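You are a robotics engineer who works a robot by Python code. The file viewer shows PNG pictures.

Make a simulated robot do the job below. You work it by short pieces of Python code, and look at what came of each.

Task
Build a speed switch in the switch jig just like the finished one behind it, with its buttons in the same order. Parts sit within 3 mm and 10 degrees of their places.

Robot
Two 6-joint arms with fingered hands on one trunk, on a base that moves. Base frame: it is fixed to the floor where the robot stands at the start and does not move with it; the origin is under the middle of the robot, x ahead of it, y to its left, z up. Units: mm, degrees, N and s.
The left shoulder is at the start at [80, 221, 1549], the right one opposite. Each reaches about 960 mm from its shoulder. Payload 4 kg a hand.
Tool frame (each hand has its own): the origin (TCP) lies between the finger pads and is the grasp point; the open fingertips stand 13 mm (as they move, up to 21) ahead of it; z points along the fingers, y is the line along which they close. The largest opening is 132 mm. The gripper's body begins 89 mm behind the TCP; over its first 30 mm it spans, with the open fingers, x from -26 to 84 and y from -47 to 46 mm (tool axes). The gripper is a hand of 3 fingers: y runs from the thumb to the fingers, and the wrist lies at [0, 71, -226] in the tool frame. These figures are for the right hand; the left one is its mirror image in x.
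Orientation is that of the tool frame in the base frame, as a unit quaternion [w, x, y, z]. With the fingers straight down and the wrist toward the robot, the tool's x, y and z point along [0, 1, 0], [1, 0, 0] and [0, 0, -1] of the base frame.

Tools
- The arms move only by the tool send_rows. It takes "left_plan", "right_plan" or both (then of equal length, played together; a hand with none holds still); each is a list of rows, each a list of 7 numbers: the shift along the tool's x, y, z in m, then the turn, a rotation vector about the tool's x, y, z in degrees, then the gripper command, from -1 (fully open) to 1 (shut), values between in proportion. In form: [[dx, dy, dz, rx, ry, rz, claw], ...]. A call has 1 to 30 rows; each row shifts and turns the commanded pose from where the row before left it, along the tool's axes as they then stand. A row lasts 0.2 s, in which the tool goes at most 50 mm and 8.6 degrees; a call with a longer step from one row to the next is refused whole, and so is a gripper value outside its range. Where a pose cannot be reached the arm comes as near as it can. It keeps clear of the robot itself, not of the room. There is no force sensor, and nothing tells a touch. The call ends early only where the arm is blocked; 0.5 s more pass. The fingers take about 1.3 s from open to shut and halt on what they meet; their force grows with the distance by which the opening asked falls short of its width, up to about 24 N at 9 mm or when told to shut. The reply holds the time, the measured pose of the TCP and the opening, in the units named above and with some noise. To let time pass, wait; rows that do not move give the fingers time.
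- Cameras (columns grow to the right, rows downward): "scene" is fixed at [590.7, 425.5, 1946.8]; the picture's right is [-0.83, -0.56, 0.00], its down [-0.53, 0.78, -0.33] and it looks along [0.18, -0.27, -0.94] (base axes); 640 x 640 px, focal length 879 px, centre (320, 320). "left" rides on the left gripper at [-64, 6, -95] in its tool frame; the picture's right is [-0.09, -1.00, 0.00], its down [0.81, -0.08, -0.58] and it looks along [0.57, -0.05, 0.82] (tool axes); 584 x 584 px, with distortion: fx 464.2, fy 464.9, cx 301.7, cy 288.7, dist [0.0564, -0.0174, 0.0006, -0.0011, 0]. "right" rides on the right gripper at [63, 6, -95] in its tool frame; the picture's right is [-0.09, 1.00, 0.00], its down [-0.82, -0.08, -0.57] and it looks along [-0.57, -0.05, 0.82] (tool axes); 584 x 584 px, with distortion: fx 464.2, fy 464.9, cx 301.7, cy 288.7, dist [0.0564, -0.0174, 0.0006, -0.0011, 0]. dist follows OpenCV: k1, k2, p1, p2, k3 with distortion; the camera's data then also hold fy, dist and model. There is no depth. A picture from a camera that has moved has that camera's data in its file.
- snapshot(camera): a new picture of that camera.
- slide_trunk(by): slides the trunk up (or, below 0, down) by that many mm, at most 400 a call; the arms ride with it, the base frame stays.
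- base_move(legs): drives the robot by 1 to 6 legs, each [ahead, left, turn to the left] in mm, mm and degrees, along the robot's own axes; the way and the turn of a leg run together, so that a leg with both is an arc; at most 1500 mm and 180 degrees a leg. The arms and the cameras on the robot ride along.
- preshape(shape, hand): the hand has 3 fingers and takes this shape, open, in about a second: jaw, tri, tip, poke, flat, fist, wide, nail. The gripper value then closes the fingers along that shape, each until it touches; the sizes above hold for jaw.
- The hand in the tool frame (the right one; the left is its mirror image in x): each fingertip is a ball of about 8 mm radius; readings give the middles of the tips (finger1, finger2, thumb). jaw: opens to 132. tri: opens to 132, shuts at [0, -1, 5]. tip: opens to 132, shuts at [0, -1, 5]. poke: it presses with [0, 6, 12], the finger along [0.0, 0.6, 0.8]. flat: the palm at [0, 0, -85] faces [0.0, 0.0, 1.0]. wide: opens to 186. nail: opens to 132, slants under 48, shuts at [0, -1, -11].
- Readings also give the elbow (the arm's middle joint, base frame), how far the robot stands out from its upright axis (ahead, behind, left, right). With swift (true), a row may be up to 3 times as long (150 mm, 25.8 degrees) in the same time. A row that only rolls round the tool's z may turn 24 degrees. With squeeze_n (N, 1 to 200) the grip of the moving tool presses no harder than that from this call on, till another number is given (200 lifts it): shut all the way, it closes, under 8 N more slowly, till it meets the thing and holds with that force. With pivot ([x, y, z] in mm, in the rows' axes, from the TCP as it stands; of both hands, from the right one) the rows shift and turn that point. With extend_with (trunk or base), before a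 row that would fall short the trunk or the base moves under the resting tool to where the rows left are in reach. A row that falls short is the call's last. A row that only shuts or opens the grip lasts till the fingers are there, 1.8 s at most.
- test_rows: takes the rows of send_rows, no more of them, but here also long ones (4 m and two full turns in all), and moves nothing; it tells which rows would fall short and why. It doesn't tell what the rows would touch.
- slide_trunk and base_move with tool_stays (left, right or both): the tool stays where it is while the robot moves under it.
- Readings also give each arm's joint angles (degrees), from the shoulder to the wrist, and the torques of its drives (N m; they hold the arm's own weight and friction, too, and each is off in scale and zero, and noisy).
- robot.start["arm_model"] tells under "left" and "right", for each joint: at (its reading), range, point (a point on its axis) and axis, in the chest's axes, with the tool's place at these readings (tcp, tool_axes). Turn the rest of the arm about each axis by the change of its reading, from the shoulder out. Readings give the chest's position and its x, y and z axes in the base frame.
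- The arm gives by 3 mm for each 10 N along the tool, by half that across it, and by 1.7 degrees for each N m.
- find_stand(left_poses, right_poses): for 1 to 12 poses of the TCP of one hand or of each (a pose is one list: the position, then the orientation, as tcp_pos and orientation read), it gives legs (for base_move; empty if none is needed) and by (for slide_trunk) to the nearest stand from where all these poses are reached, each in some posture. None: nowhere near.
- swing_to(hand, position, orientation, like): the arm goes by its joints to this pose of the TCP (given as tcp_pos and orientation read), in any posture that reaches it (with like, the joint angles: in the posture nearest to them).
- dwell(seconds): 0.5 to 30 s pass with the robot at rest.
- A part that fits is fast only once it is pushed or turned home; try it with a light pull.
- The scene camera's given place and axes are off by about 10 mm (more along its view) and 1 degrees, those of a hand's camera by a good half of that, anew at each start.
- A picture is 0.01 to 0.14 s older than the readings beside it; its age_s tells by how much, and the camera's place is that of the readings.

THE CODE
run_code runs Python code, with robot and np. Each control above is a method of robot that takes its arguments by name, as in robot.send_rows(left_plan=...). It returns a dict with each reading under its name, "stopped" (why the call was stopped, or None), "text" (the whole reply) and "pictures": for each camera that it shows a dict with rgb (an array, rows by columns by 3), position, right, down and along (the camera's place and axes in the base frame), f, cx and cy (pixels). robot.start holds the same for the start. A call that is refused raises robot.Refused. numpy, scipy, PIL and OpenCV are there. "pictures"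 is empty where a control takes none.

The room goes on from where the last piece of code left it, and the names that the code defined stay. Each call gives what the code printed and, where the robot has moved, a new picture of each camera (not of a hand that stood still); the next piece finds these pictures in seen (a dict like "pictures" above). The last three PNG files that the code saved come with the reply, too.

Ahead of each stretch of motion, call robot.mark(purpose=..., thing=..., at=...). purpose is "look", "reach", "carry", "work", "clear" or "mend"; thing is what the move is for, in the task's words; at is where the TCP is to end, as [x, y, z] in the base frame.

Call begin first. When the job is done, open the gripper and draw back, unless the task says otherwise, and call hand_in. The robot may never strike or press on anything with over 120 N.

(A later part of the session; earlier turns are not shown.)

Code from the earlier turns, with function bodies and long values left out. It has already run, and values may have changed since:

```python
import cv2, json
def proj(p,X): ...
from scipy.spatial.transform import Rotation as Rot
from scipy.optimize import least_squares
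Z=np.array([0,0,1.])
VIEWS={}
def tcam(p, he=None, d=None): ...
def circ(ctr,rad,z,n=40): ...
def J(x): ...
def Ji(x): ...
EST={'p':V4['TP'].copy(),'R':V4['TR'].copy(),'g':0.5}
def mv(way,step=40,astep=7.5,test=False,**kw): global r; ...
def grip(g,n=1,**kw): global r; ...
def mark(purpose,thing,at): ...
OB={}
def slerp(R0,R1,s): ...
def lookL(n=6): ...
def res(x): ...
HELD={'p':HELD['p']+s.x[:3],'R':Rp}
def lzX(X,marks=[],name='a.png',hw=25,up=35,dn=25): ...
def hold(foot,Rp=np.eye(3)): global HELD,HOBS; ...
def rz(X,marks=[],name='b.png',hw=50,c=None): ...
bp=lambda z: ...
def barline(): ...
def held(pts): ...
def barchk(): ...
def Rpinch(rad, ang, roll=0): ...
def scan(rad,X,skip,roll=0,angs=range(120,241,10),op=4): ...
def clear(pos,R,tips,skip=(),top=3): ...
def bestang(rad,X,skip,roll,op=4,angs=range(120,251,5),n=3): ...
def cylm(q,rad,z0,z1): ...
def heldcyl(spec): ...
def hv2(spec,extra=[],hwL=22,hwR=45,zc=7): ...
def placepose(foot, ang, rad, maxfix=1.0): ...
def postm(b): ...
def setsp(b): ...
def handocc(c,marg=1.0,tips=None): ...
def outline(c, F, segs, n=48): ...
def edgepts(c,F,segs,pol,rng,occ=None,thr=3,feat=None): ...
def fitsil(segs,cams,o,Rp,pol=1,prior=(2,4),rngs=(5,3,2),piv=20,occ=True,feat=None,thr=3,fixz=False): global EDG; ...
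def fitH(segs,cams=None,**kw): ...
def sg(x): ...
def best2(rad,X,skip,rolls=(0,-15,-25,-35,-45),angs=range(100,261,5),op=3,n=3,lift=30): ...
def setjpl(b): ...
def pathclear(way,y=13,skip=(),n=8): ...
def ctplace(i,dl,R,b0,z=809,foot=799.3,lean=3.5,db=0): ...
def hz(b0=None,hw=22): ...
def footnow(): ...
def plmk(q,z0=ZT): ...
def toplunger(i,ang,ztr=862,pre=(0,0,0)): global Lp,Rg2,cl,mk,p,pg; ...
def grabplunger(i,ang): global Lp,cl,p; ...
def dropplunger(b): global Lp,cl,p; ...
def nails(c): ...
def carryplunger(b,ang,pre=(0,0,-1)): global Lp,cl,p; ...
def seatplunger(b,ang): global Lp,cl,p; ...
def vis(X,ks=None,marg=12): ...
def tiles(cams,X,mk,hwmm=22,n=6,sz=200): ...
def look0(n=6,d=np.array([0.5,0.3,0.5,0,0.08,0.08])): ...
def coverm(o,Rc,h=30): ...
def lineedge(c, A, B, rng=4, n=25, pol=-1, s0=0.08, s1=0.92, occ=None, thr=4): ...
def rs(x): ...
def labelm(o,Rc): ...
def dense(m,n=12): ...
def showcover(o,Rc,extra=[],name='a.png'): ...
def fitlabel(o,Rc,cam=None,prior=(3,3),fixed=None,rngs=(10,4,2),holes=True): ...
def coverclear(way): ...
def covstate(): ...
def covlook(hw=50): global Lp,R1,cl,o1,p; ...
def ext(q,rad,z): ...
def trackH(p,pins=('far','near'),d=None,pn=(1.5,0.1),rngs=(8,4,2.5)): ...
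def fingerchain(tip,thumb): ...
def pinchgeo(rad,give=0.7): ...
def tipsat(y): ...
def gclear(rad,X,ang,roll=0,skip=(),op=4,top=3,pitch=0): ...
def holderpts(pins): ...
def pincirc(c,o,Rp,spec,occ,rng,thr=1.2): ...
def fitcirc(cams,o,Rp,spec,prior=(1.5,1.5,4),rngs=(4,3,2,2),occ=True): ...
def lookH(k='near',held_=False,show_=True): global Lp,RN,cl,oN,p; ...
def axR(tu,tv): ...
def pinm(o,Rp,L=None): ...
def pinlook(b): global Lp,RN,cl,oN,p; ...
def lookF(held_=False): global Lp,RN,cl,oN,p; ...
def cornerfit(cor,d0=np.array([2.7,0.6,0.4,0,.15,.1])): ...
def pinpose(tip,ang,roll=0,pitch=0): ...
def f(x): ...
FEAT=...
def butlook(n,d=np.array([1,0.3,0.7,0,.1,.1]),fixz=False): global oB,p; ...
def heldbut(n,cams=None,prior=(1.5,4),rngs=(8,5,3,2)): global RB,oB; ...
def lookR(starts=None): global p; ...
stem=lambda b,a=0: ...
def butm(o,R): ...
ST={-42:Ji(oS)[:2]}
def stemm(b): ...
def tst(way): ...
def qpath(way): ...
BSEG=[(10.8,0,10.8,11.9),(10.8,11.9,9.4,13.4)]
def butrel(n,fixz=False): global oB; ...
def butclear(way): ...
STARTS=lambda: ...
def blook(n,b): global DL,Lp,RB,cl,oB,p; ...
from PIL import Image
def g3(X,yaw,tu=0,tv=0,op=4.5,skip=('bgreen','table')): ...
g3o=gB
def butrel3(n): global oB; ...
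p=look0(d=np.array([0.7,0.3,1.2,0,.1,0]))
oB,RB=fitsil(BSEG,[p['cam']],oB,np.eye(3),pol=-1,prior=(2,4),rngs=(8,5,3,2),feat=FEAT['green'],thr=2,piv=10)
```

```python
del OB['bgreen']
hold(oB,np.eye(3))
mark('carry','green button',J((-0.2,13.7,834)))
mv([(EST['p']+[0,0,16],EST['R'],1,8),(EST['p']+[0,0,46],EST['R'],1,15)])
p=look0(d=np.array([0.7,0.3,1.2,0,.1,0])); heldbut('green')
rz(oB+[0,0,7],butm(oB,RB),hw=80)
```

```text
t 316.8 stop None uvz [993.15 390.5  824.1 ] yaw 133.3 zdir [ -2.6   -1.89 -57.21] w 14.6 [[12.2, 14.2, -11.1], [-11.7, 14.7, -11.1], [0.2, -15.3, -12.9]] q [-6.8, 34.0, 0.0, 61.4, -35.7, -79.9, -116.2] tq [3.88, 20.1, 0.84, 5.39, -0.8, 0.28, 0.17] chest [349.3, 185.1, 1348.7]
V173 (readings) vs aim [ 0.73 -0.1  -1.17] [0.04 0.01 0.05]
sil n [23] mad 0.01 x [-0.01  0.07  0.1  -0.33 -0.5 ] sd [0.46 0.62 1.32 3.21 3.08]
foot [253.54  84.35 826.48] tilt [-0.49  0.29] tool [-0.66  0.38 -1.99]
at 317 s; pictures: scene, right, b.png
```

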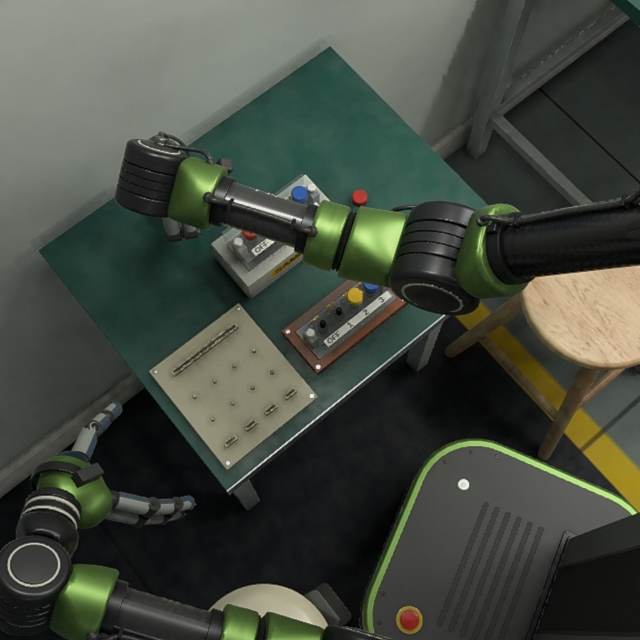

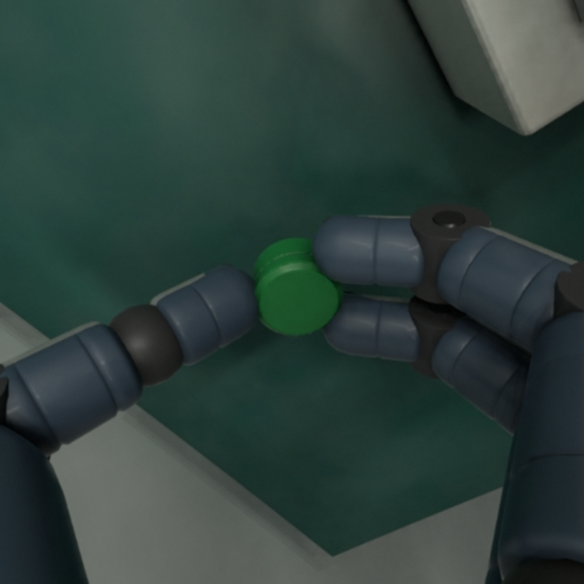

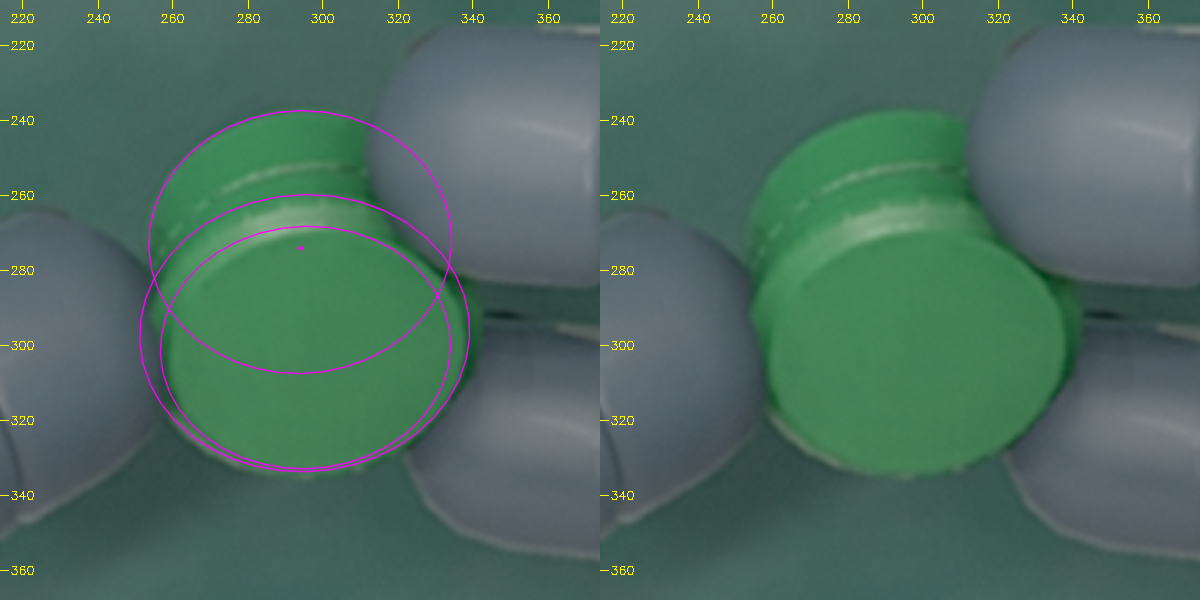

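```python
RP=Rot.from_euler('z',15,degrees=True).as_matrix()@EST['R']
posP=J((-0.2,13.7,853))-RP@HELD['p']; print(posP)
R0=EST['R'].copy(); p0=EST['p'].copy()
way=[(np.array([985,387,895.]),R0,1,36),(np.array([945,372,920.]),slerp(R0,RP,0.15),1),(np.array([820,337,920.]),slerp(R0,RP,0.8),1),(posP+[10,3,35],RP,1),(posP+[0,0,12],RP,1,25),(posP,RP,1,12)]
print(pathclear(way,y=15,n=12)); print(butclear(way)); print(tst(way)); print(qpath(way))
print(tst(way+[(posP-[0,0,19],RP,1)]))
print([ (j['range']) for j in robot.start['arm_model']['right']['joints']] if 'joints' in robot.start['arm_model']['right'] else robot.start['arm_model']['right'])
```

```text
[739.92 317.08 851.04]
[(23.6, 'plinth'), (28.8, 'sample'), (28.5, 'sample'), (34.0, 'sample'), (19.1, 'jb-14'), (10.2, 'jb-14')]
[(44.7, 'table'), (34.6, 'sample'), (28.9, 'sample'), (37.9, 'sample'), (16.8, 'jb-14'), (7.3, 'jb-14')]
(13, 'every row is in reach')
[(-7, 34, 72), (-8, 28, 86), (-13, 9, 114), (-18, -1, 122), (-19, -4, 121), (-19, -5, 119)]
(14, 'every row is in reach')
{'at': [-1.65, 51.16, 0.0, 24.77, 1.19, -115.81, 1.78], 'range': [[-107.0, 107.0], [-66.0, 124.0], [0.0, 0.0], [2.0, 147.0], [-164.0, 164.0], [-115.0, 115.0], [-172.0, 172.0]], 'point': [[74.7, -222.9, 103.7], [75.0, -222.8, 0.1], [162.8, -220.2, -70.2], [391.4, -213.4, -204.5], [488.5, -210.5, -267.6], [714.2, -203.9, -323.4], [669.5, -203.9, -377.2]], 'axis': [[0.0032, 0.0013, -1.0], [0.0289, -0.9996, -0.0012], [0.0, 0.0, 0.0], [0.0289, -0.9996, -0.0012], [0.9704, 0.0283, -0.24], [0.0239, -0.9995, -0.0214], [-0.639, 0.0012, -0.7692]], 'slides': [False, False, False, False, False, False, False], 'tcp': [644.6, -203.6, -549.3], 'tool_axes': [[0.0, 1.0, 0.0015], [1.0, 0.0, 0.005], [0.005, 0.0015, -1.0]]}
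at 317 s; pictures: scene
```

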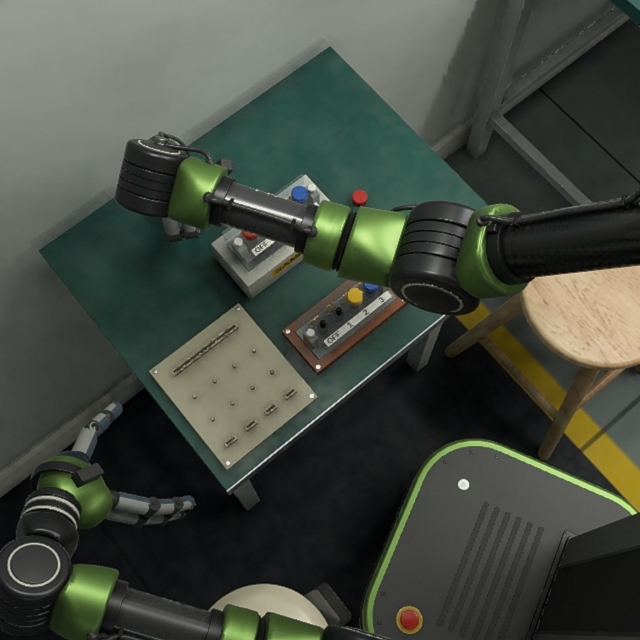

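```python
mv(way)
p=lookR(STARTS()); Lp=lookL(); cl=Lp['cam']; heldbut('green',[p['cam'],cl],prior=(2,6))
ST[14]=np.array([-0.2,13.65]); mk=butm(oB,RB)+stemm(14); rz(oB,mk,hw=90); lzX(oB,mk,name='a.png',hw=25,up=25,dn=25)
```

```text
t 320.0 stop None uvz [739.73 317.58 851.  ] yaw 148.2 zdir [ -2.25  -2.45 -57.2 ] w 14.2 [[12.2, 14.2, -11.1], [-11.7, 14.7, -11.1], [0.2, -15.3, -12.9]] q [-19.2, -6.0, 0.0, 120.3, -34.5, -94.3, -129.1] tq [2.7, 6.43, 1.23, 5.13, -0.57, 0.46, 0.27] chest [348.6, 184.3, 1348.8]
track n 330 mad 0.27 d [ 1.2  -0.33 -0.18 -0.08  0.11  0.16] TCP [739.34 316.69 850.58] sd [0.25 0.16 0.24]
inl 290 vs aim [-0.58 -0.4  -0.45] [-0.13  0.11  0.02]
L track 530 mad 0.23 [ 1.51 -0.96  1.42  0.22  0.28 -0.19]
sil n [24, 9] mad 0.19 x [-1.36 -0.54  0.4   1.12 -5.42] sd [0.34 0.18 0.81 4.15 3.75]
foot [ -1.2   12.97 853.  ] tilt [-5.85 -0.84] tool [-0.19  0.71 -2.41]
at 320 s; pictures: scene, right, b.png, a.png
```

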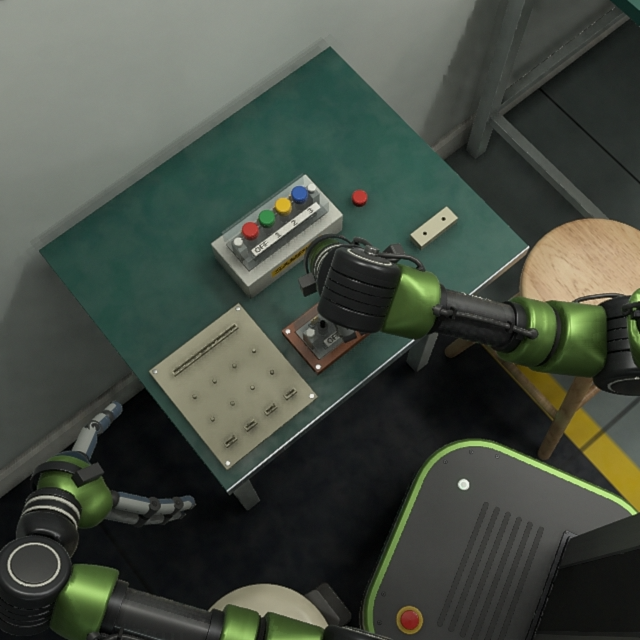

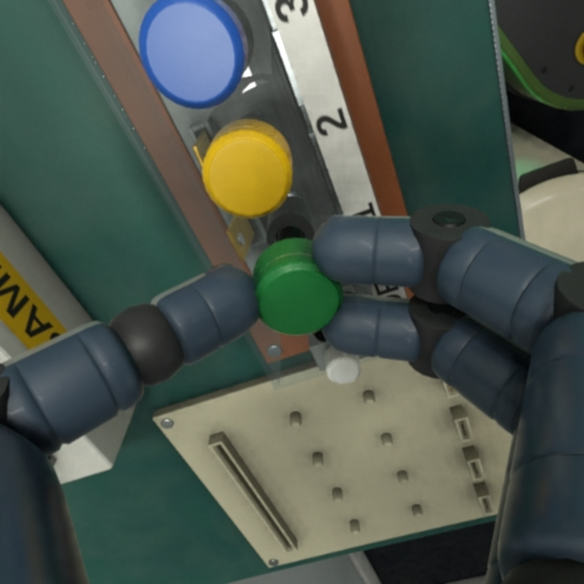

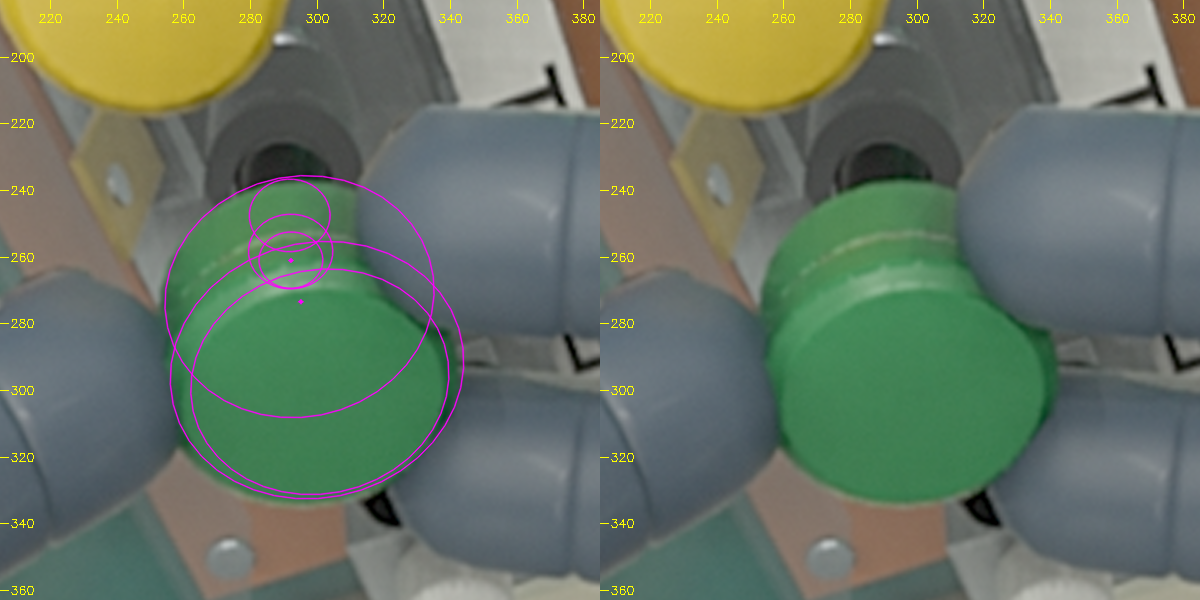

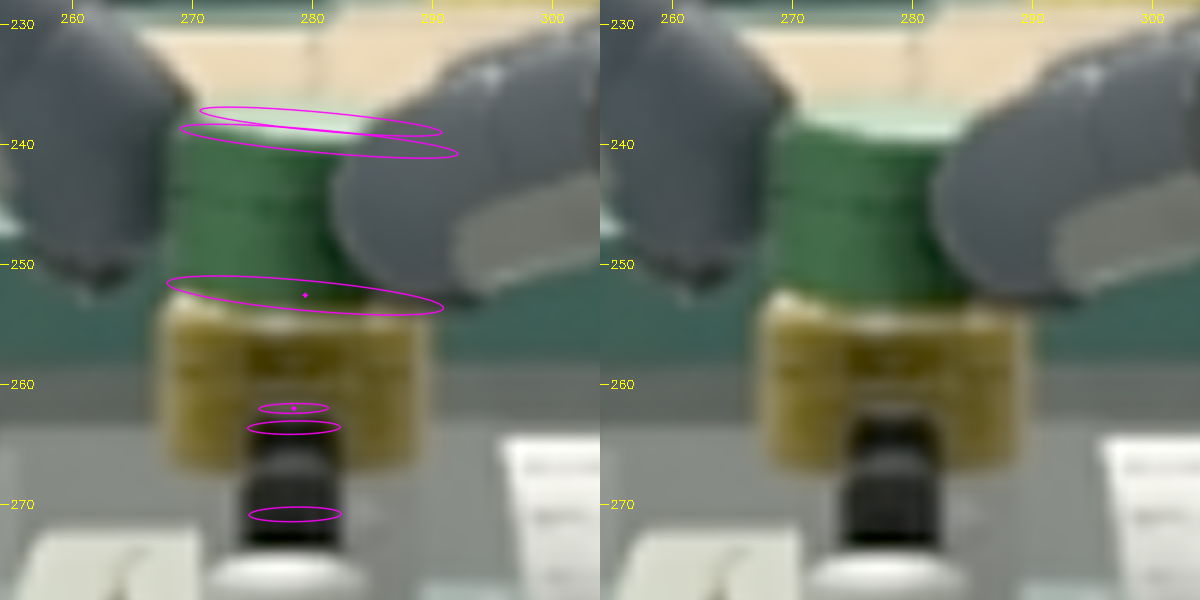

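```python
print(list(VIEWS.keys())[-8:])
pA=VIEWS['V172']; pB=p
def enh(pp,bx,s=6):
    im=pp['rgb'][bx[1]:bx[3],bx[0]:bx[2]].astype(np.float32)
    g=im[...,1]; g=cv2.resize(g,None,fx=s,fy=s,interpolation=cv2.INTER_CUBIC); lo,hi=np.percentile(g[150:-150,150:-150],[1,99.5]); return np.clip((g-lo+10)/(hi-lo+10)*255,0,255).astype(np.uint8)
import cv2
bx=(245,230,350,342)
Image.fromarray(np.hstack([enh(pA,bx),enh(pB,bx)])).save('b.png')
```

```text
['V167', 'V168', 'V169', 'V170', 'V171', 'V172', 'V173', 'V174']
at 320 s; pictures: b.png
```

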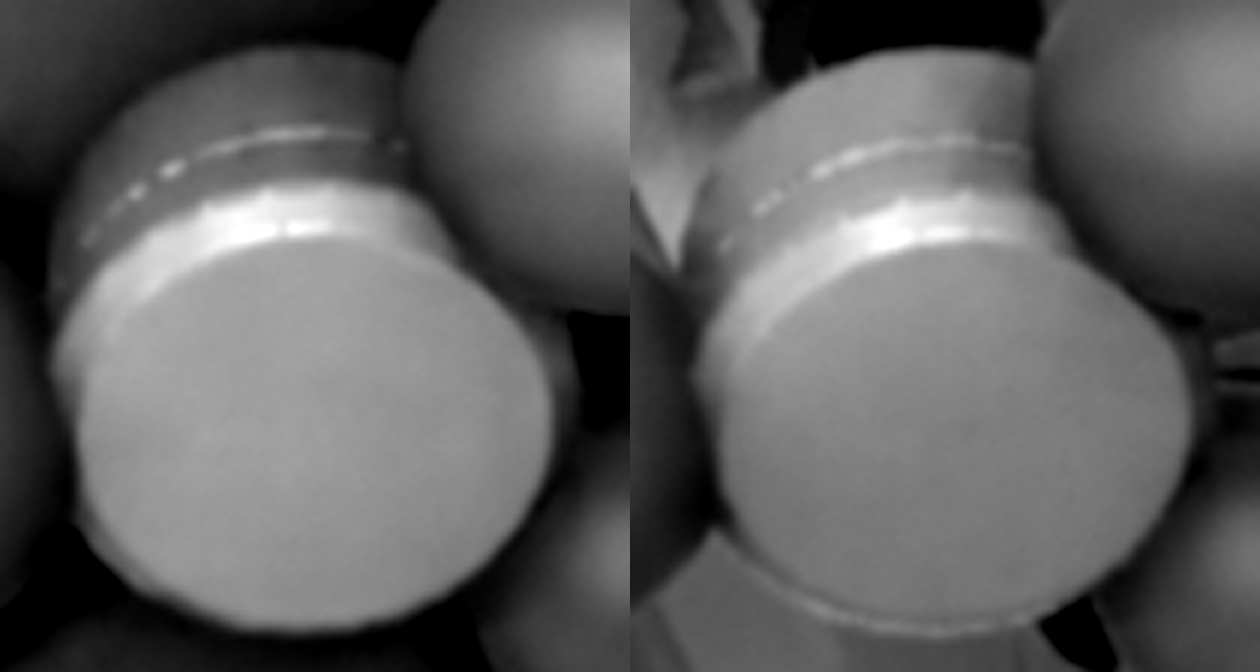

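```python
from scipy.ndimage import gaussian_filter,map_coordinates
def ringpts(c,o,R,rad,z,arcs,kind,rng=3,chan=None):
    # arcs in image angle (deg; 0 right, -90 up); kind: 'in' brighter inside, 'out' brighter outside, 'ridge'
    a=c['rgb'].astype(float); g=gaussian_filter(chan(a) if chan else a[...,1],0.5)
    th=np.radians(np.arange(0,360,5.)); L_=np.stack([rad*np.cos(th),rad*np.sin(th),np.full(len(th),z)],1); Uu=proj(c,L_@R.T+o); c0=proj(c,np.array([0,0,z])@R.T+o)
    Tn=np.roll(Uu,-1,0)-np.roll(Uu,1,0); N=np.stack([Tn[:,1],-Tn[:,0]],1); N/=np.linalg.norm(N,axis=1)[:,None]; N*=np.sign(((Uu-c0)*N).sum(1))[:,None]
    an=np.degrees(np.arctan2(*(Uu-c0).T[::-1])); ts=np.arange(-rng,rng+.01,.1); out=[]
    for l,u,n,aa in zip(L_,Uu,N,an):
        if not any(lo<=aa<=hi for lo,hi in arcs): continue
        Q=u+ts[:,None]*n; v=map_coordinates(g,[Q[:,1],Q[:,0]],order=3)
        d={'in':-np.gradient(v,ts),'out':np.gradient(v,ts),'ridge':v-gaussian_filter(v,15)}[kind]; k=np.argmax(d)
        if 0<k<len(ts)-1: out.append((np.arctan2(l[1],l[0]),n,Q[k]))
    return out
gn=lambda a:(a[...,1]-a[...,0])/(a.sum(2)+10)*300
SH=np.array([10.75,10.75,7.6,10.75,11.9,9.35,13.4])  # foot r, seam r,z, chamfer r,z, top r,z
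def rings(S): return [(S[0],0.),(S[1],S[2]),(S[3],S[4]),(S[5],S[6])]
SPEC=[[([(-165,-72)],'in',gn)],[([(-140,-75)],'ridge',None)],[([(-160,-75)],'in',None),([(-12,5)],'in',gn)],[([(-150,-70)],'out',None),([(-35,110),(172,180),(-180,-178)],'in',None)]]
def ringfit(c,o,R,S,freeS=False,prior=(2,8),spec=SPEC,its=3):
    x=np.zeros(5); S0=S.copy(); piv=np.array([0,0,7.])
    def pose(x):
        R_=Rot.from_rotvec(np.radians([x[3],x[4],0])).as_matrix()@R; return o+R@piv+x[:3]-R_@piv,R_
    for it in range(its):
        oo,R_=pose(x); E=[sum([ringpts(c,oo,R_,*rg,a,k,3.5 if it==0 else 2,ch) for a,k,ch in sp],[]) for rg,sp in zip(rings(S),spec)]
        def res(v):
            oo,R_=pose(v[:5]); Sx=v[5:] if freeS else S; out=[]
            for (rad,z),e in zip(rings(Sx),E):
                if not e: continue
                th=np.array([k[0] for k in e]); L_=np.stack([rad*np.cos(th),rad*np.sin(th),np.full(len(th),z)],1)
                out.append(((np.atleast_2d(proj(c,L_@R_.T+oo))-np.array([k[2] for k in e]))*np.array([k[1] for k in e])).sum(1)/0.4)
            out+=[v[:3]/prior[0],v[3:5]/prior[1]]
            if freeS: out.append((Sx-S0)/np.array([.2,.3,2,.2,.7,.5,.2]))
            return np.concatenate(out)
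        s=least_squares(res,np.r_[x,S] if freeS else x,loss='soft_l1'); x=s.x[:5]
        if freeS: S=s.x[5:]
    sd=np.sqrt(np.diag(np.linalg.inv(s.jac.T@s.jac)))[:5]; oo,R_=pose(x)
    print([len(e) for e in E],'mad %.2f'%(np.median(np.abs(s.fun))*.4),'x',x,'sd',sd,'tilt',np.degrees(R_[:2,2]),'S',S if freeS else '')
    return oo,R_,S,E
cA=tcam(pA,None,np.array([0.7,0.3,1.2,0,.1,0])) if 'cam' not in pA else pA['cam']
oA,RA,SG,EA=ringfit(cA,np.array([992.21,390.49,781.56]),np.eye(3),SH,True,prior=(2,0.7))
print(oA,(oA-pA['TP'])@pA['TR'])
o1=(oA-pA['TP'])@pA['TR']@EST['R'].T+EST['p']; R1=Rot.from_rotvec(np.radians([-2,-4,0])).as_matrix()
oB2,RB2,_,EB=ringfit(p['cam'],o1,R1,SG,its=4)
print(Ji(oB2),(oB2-EST['p'])@EST['R'])
mkk=lambda o,R,S:[circ((0,0),rad,z)@R.T+o for rad,z in rings(S)]
rz(oA+[0,0,7],mkk(oA,RA,SG)+[np.array([k[2]]) for e in EA for k in e],hw=60,c=cA,name='a.png')
rz(oB2+[0,0,7],mkk(oB2,RB2,SG)+[np.array([k[2]]) for e in EB for k in e],hw=60)
```

```text
[18, 10, 18, 45] mad 0.18 x [-1.03 -0.84  2.3  -0.87 -0.51] sd [0.37 0.53 1.13 0.39 0.41] tilt [-0.51  0.87] S [10.77 10.66  7.93 10.76 12.2   9.31 13.64]
[991.24 389.54 783.86] [ 0.81  0.85 -4.11]
[13, 11, 19, 46] mad 0.33 x [ 0.62  0.25 -0.13  0.09 -0.4 ] sd [0.07 0.12 0.19 0.26 0.55] tilt [-4.4   1.91] S 
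[ -0.87  12.38 854.62] [ 0.38  0.27 -4.02]
at 320 s; pictures: a.png, b.png
```

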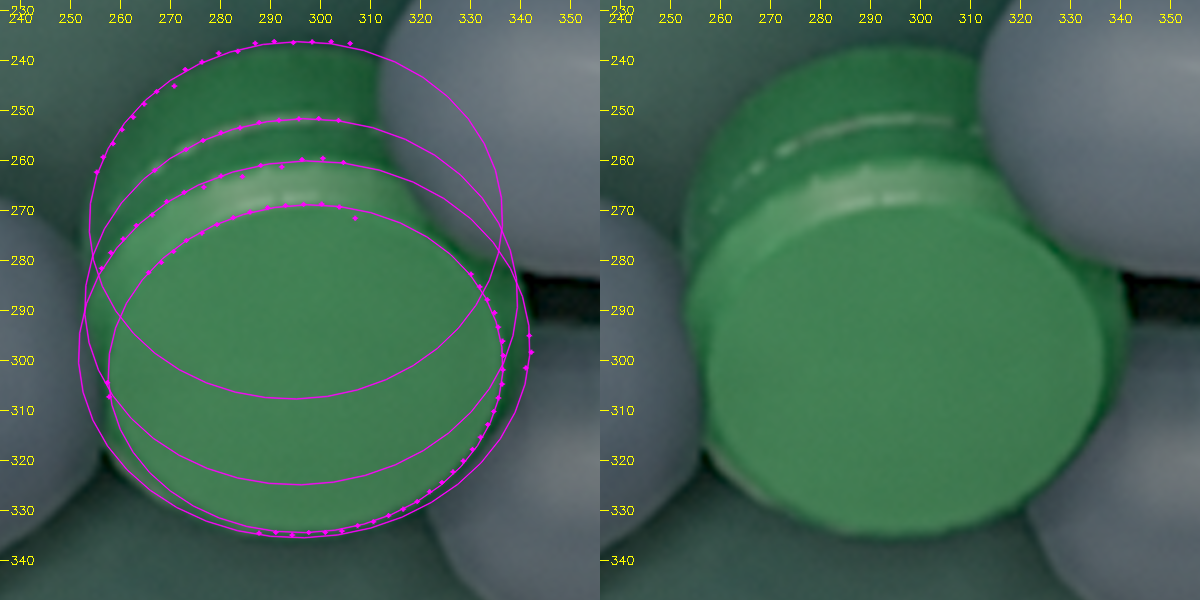

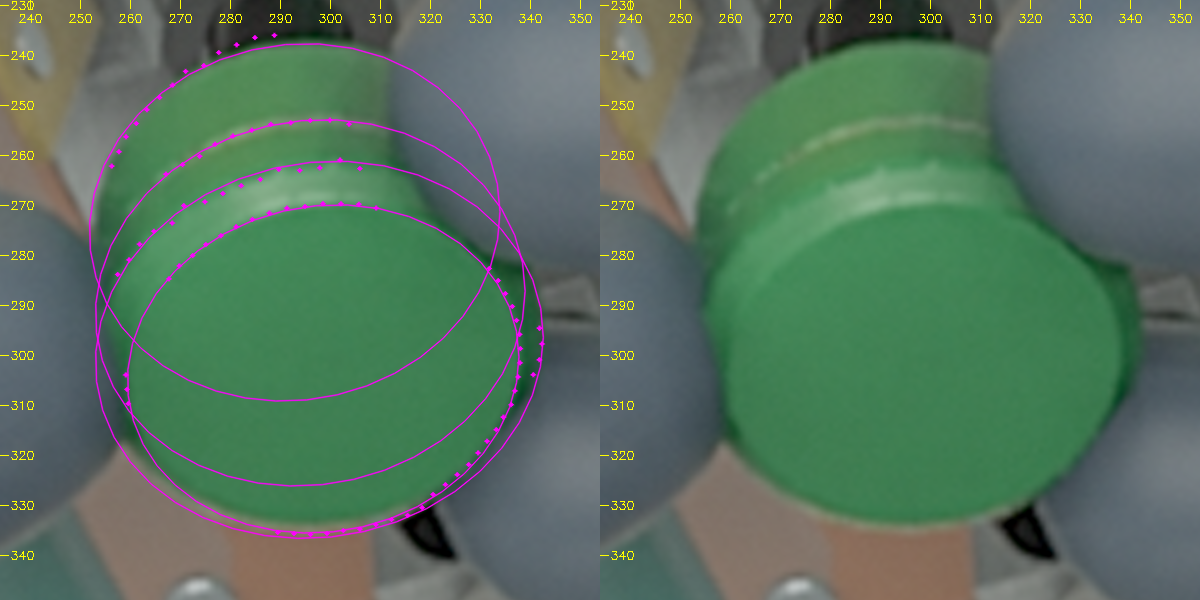

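```python
gd=lambda a:(a[...,1]-0.5*a[...,0]-0.5*a[...,2])
SPEC2=[[([(-165,-72)],'in',gd)],[([(-140,-75)],'ridge',None)],[([(-160,-75)],'in',None),([(-12,5)],'in',gd)],[([(-150,-70)],'out',None),([(-35,50),(172,180),(-180,-178)],'in',None),([(50,125)],'in',gd)]]
S1=np.array([11,10.9,8.1,11,12.5,9.5,14.])
for S_ in (S1,S1*0.99):
    oa,Ra,_,_=ringfit(cA,np.array([992.21,390.49,781.56]),np.eye(3),S_,prior=(4,8),spec=SPEC2); print('A',(oa-pA['TP'])@pA['TR'])
    oB2,RB2,_,EB=ringfit(p['cam'],J((-0.5,13.5,852.6)),RB2,S_,its=4,prior=(4,8),spec=SPEC2)
    print(Ji(oB2),(oB2-EST['p'])@EST['R'])
rz(oB2+[0,0,7],mkk(oB2,RB2,S_)+[np.array([k[2]]) for e in EB for k in e]+stemm(14)+[J(circ(ST[14],3.6,830))],hw=70)
lzX(oB2,mkk(oB2,RB2,S_)+stemm(14),name='a.png',hw=20,up=20,dn=20)
```

```text
[18, 10, 19, 48] mad 0.19 x [ 0.03  0.48 -0.29 -0.39 -2.21] sd [0.06 0.07 0.13 0.16 0.32] tilt [-2.21  0.39] S 
A [-1.16  0.39 -1.63]
[17, 11, 20, 49] mad 0.30 x [ 0.08  0.57 -1.29 -0.3   0.87] sd [0.05 0.08 0.15 0.18 0.4 ] tilt [-3.53  2.2 ] S 
[ -0.52  14.04 851.31] [-1.48  0.3  -0.8 ]
[18, 10, 19, 48] mad 0.19 x [-0.32 -0.04  0.78 -0.38 -2.22] sd [0.06 0.07 0.13 0.16 0.32] tilt [-2.22  0.38] S 
A [-0.48  0.46 -2.67]
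[17, 11, 20, 49] mad 0.30 x [-0.24 -0.06 -0.2  -0.01 -0.01] sd [0.05 0.08 0.14 0.18 0.4 ] tilt [-3.53  2.21] S 
[ -0.73  13.44 852.4 ] [-0.79  0.37 -1.85]
at 320 s; pictures: b.png, a.png
```

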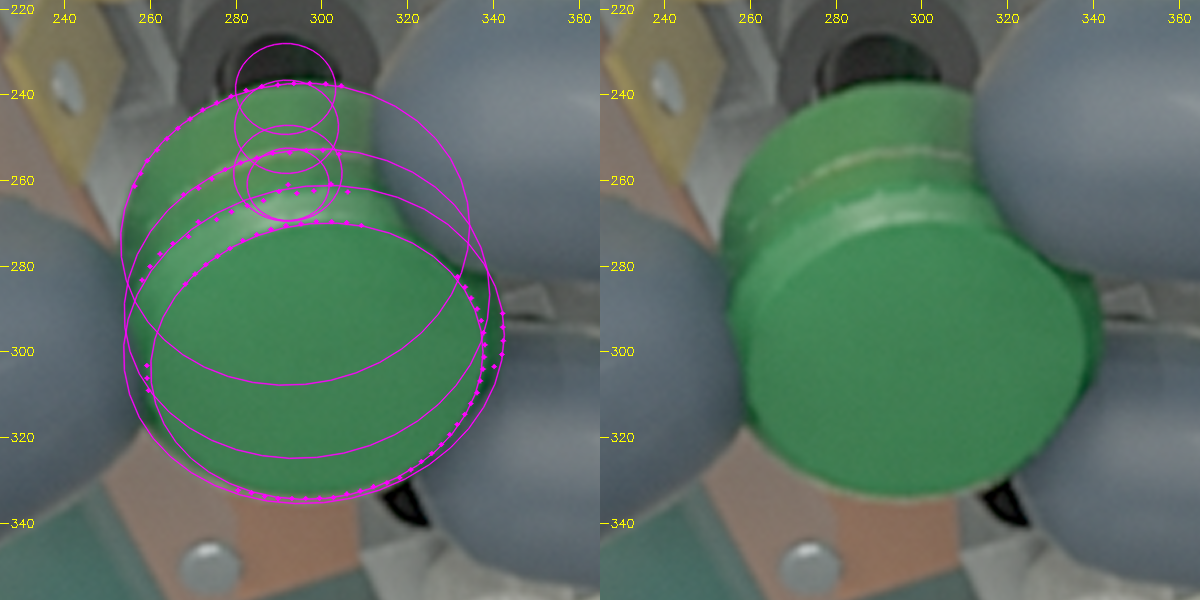

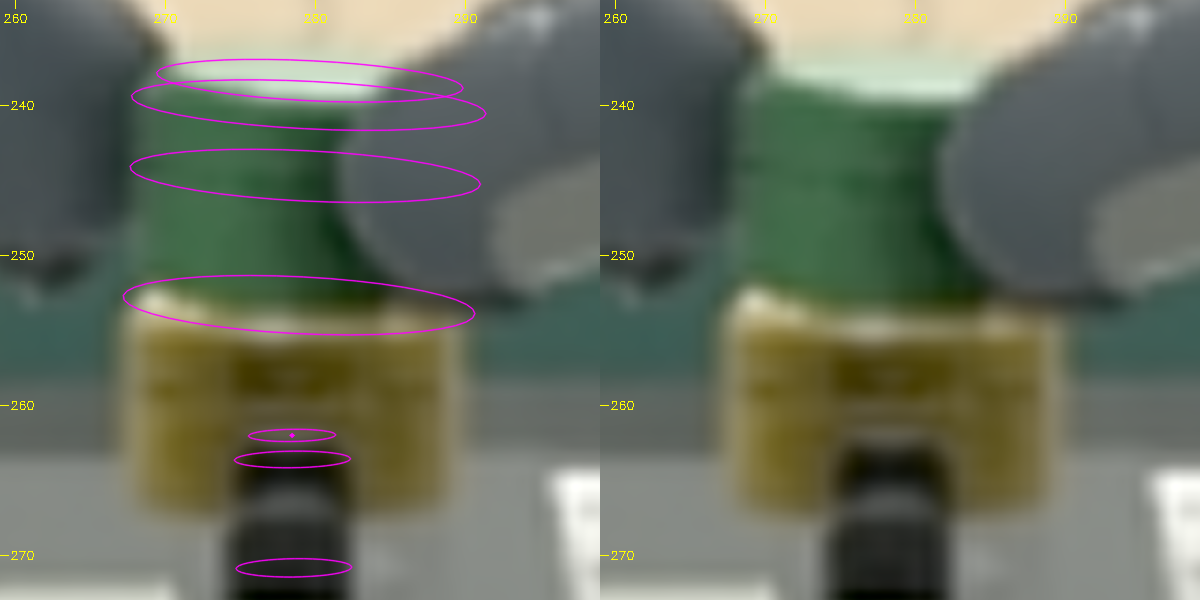

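```python
SB=S1*0.981
oB,RB,_,_=ringfit(p['cam'],oB2,RB2,SB,its=3,prior=(4,8),spec=SPEC2); print(Ji(oB))
RB=Rot.from_rotvec(np.radians([0,-0.7,0])).as_matrix()@RB; hold(oB,RB); ST[14]=np.array([-0.05,13.6])
ax=RB[:,2]; Rn=Rot.from_rotvec(np.cross(ax,Z)).as_matrix()@EST['R']; pn=J((*ST[14],847.6))-Rn@HELD['p']
print(clear(pn-[0,0,11],Rn,tipsat(14.5),(),top=4),clear(pn-[0,0,11],Rn,tipsat(19),(),top=4))
mv([(pn,Rn,1,4)])
def blook3(b):
    global p,Lp,cl,oB,RB
    p=lookR(STARTS()); Lp=lookL(); cl=Lp['cam']
    oB,RB,_,_=ringfit(p['cam'],held([0,0,0]),EST['R']@HELD['R'],SB,its=3,prior=(1,4),spec=SPEC2)
    print('held foot - stem',Ji(held([0,0,0]))-np.r_[ST[b],844.3],'fit',Ji(oB)-np.r_[ST[b],844.3],'tool',(oB-EST['p'])@EST['R'],HELD['p'])
    mk=mkk(oB,RB,SB)+stemm(b); rz(oB,mk,hw=70); lzX(oB,mk,name='a.png',hw=20,up=20,dn=20)
blook3(14)
```

```text
[17, 11, 20, 49] mad 0.29 x [-0.19 -0.53  0.97  0.01  0.  ] sd [0.04 0.08 0.14 0.18 0.4 ] tilt [-3.53  2.2 ] S 
[ -0.93  12.91 853.37]
[(3.4, 'cover'), (4.7, 'jpls42'), (4.9, 'jpls14'), (6.4, 'jb-14')] [(2.8, 'cover'), (6.8, 'jpls42'), (9.3, 'jpls14'), (10.1, 'jb-14')]
t 321.0 stop None uvz [740.07 318.2  845.2 ] yaw 148.2 zdir [ -6.23  -0.3  -56.96] w 14.2 [[12.2, 14.2, -11.1], [-11.7, 14.7, -11.1], [0.2, -15.3, -12.9]] q [-16.2, -5.0, 0.0, 119.1, -29.3, -94.8, -130.7] tq [3.3, 7.78, 0.64, 4.98, -0.81, 0.56, 0.2] chest [348.7, 184.3, 1348.8]
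track n 358 mad 0.26 d [ 0.61 -0.67  1.34 -0.07  0.05  0.19] TCP [740.17 316.49 844.2 ] sd [0.21 0.19 0.22]
inl 314 vs aim [ 0.17 -0.99 -0.59] [-0.16 -0.11  0.04]
L track 528 mad 0.25 [ 1.51 -1.    1.19  0.23  0.25 -0.19]
[17, 11, 20, 49] mad 0.20 x [ 0.05 -0.05  0.06 -0.03  0.86] sd [0.04 0.08 0.13 0.17 0.36] tilt [0.74 0.2 ] S 
held foot - stem [ 0.15 -0.99  2.71] fit [ 0.09 -1.04  2.78] tool [-0.12  0.49 -2.84] [-0.19  0.44 -2.79]
at 321 s; pictures: scene, right, b.png, a.png
```

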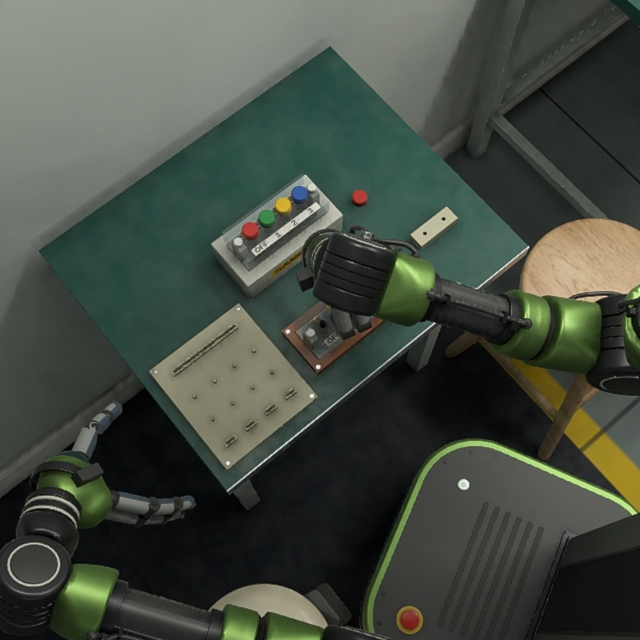

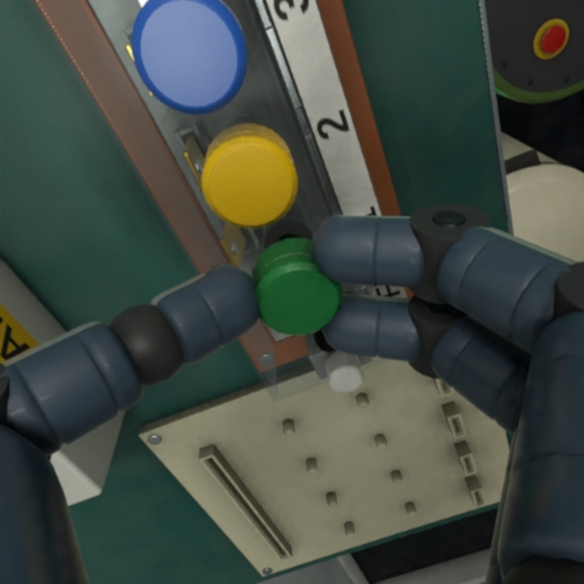

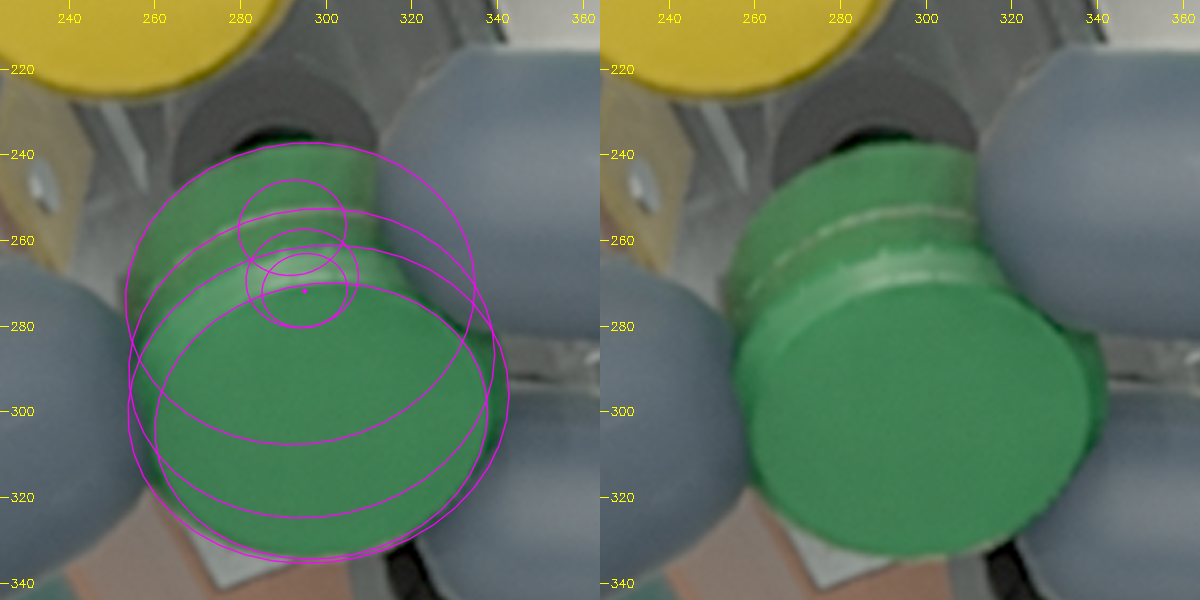

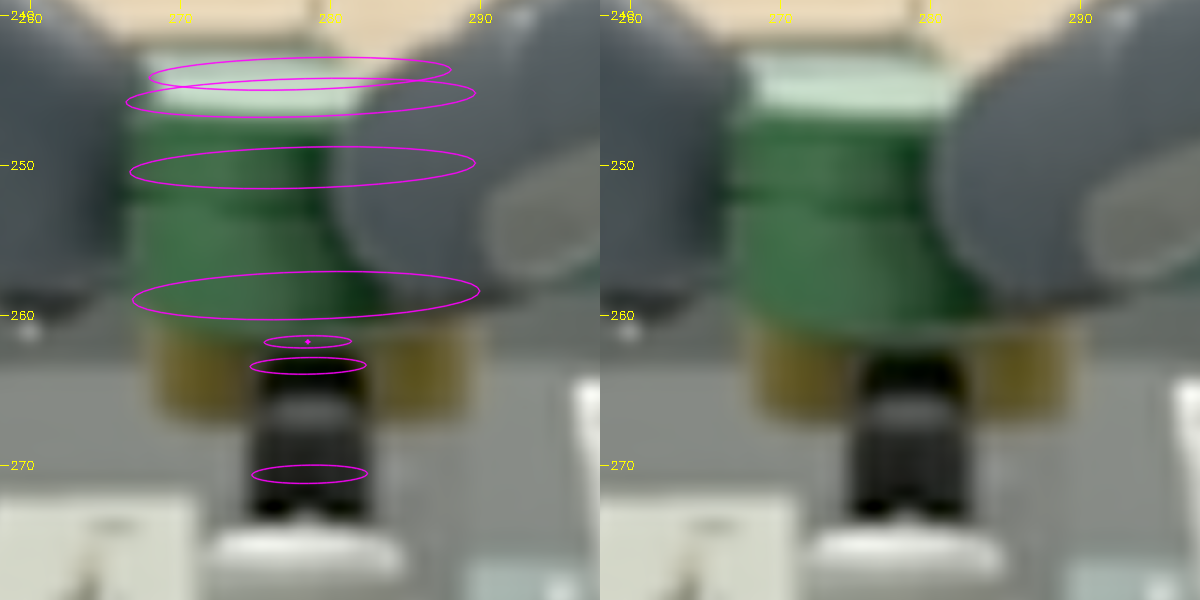

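```python
mv([(EST['p']+[-0.05,0.5,-5.0],EST['R'],1,2.5)])
blook3(14)
```

```text
t 322.0 stop None uvz [740.31 318.79 840.7 ] yaw 148.3 zdir [ -6.39  -0.47 -56.94] w 14.3 [[12.2, 14.2, -11.1], [-11.7, 14.7, -11.1], [0.2, -15.3, -12.9]] q [-16.3, -5.1, 0.0, 118.6, -29.4, -94.3, -130.3] tq [2.6, 5.8, 1.28, 5.52, -0.63, 0.48, 0.18] chest [348.7, 184.3, 1348.8]
track n 344 mad 0.28 d [ 0.09 -0.09  0.75 -0.08  0.03  0.27] TCP [739.65 317.5  841.37] sd [0.21 0.15 0.18]
inl 305 vs aim [-0.47  0.51  2.17] [-0.05 -0.05  0.04]
L track 527 mad 0.25 [ 1.45 -1.    1.32  0.23  0.26 -0.2 ]
[17, 11, 20, 49] mad 0.21 x [ 0.19 -0.08  0.11  0.38  0.77] sd [0.04 0.08 0.13 0.17 0.36] tilt [ 0.6  -0.16] S 
held foot - stem [-0.36  0.03 -0.12] fit [-0.26 -0.01 -0.01] tool [-0.17  0.35 -2.91] [-0.19  0.44 -2.79]
at 322 s; pictures: scene, right, b.png, a.png
```

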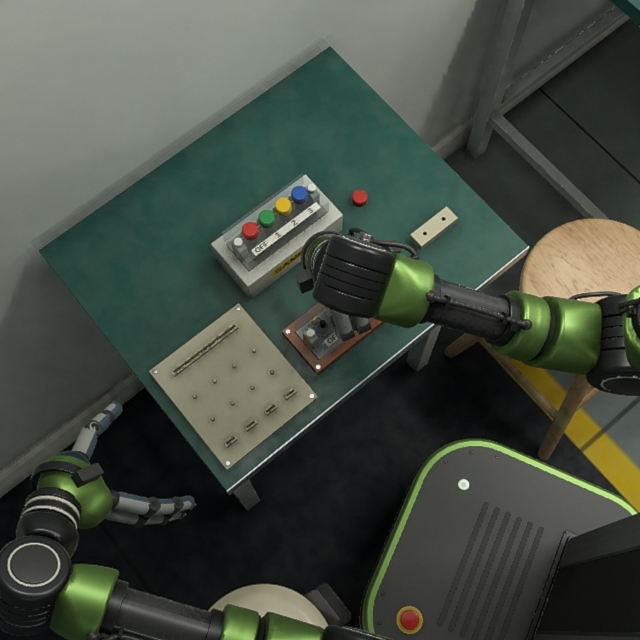

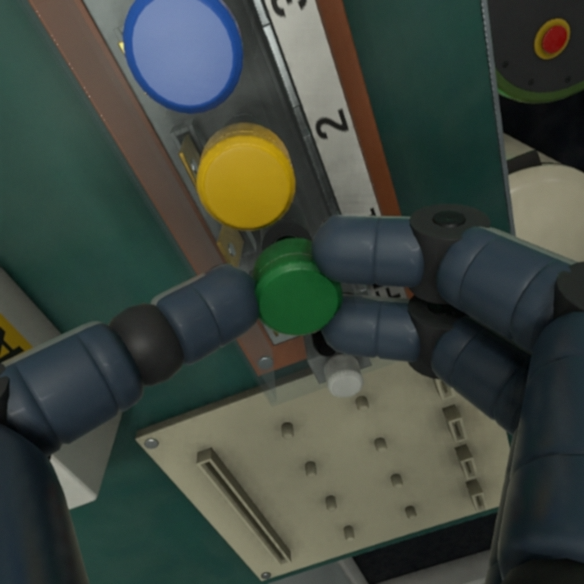

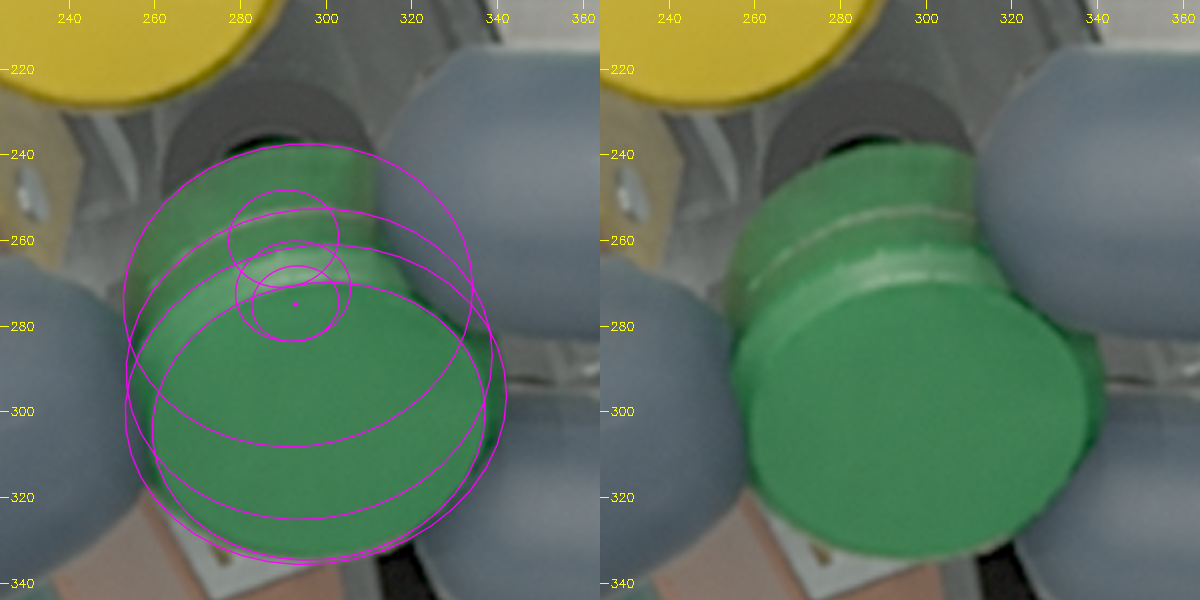

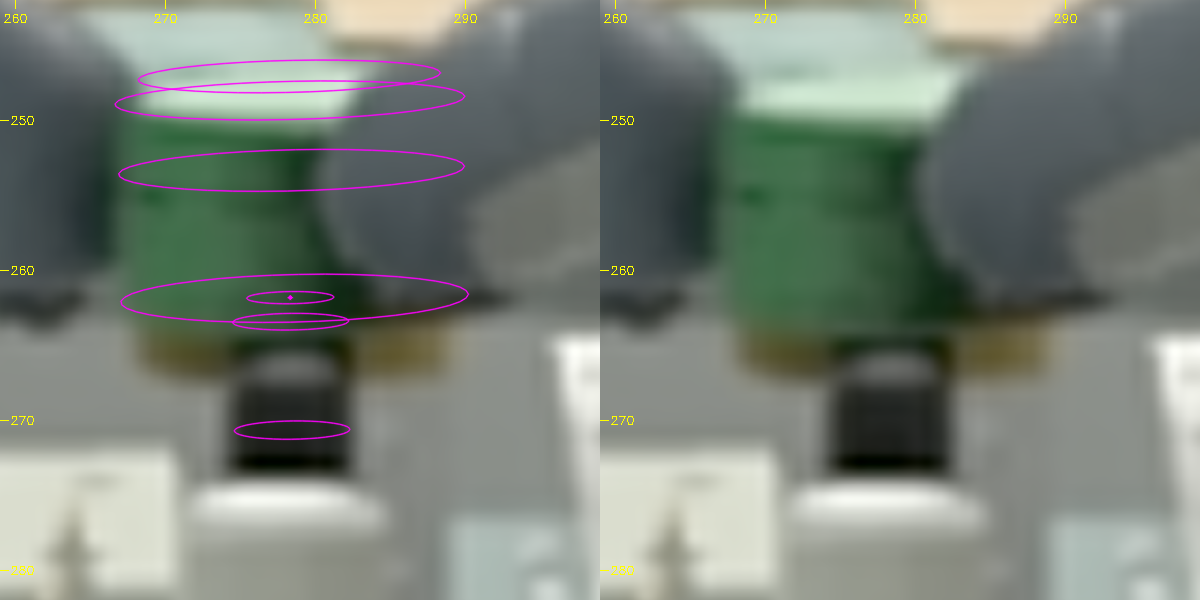

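```python
mv([(EST['p']+[0.15,-0.1,-4.5],EST['R'],1,2.5)])
blook3(14)
rz(J((0,13.6,828)),[J(circ((0,13.6),7.5,z)) for z in (826,)],hw=50,name='c.png')
```

```text
t 322.9 stop None uvz [740.36 318.28 836.3 ] yaw 148.3 zdir [ -6.39  -0.47 -56.94] w 14.3 [[12.2, 14.2, -11.1], [-11.7, 14.7, -11.1], [0.2, -15.3, -12.9]] q [-16.3, -5.3, 0.0, 117.7, -29.3, -93.5, -129.8] tq [3.3, 7.21, 1.45, 6.0, -0.66, 0.54, 0.18] chest [348.7, 184.3, 1348.8]
track n 308 mad 0.24 d [ 1.32 -0.63  2.26 -0.14  0.16  0.1 ] TCP [740.56 318.29 835.43] sd [0.2  0.15 0.16]
inl 278 vs aim [ 0.76  0.89 -1.44] [-0.02  0.13 -0.12]
L track 528 mad 0.25 [ 1.45 -0.99  1.26  0.23  0.25 -0.19]
[17, 11, 20, 49] mad 0.19 x [ 0.2  -0.06  0.09  0.47  0.5 ] sd [0.04 0.08 0.13 0.16 0.36] tilt [ 0.46 -0.23] S 
held foot - stem [ 0.56  0.81 -6.06] fit [ 0.7   0.81 -5.97] tool [-0.21  0.31 -2.9 ] [-0.19  0.44 -2.79]
at 323 s; pictures: scene, right, b.png, a.png, c.png
```

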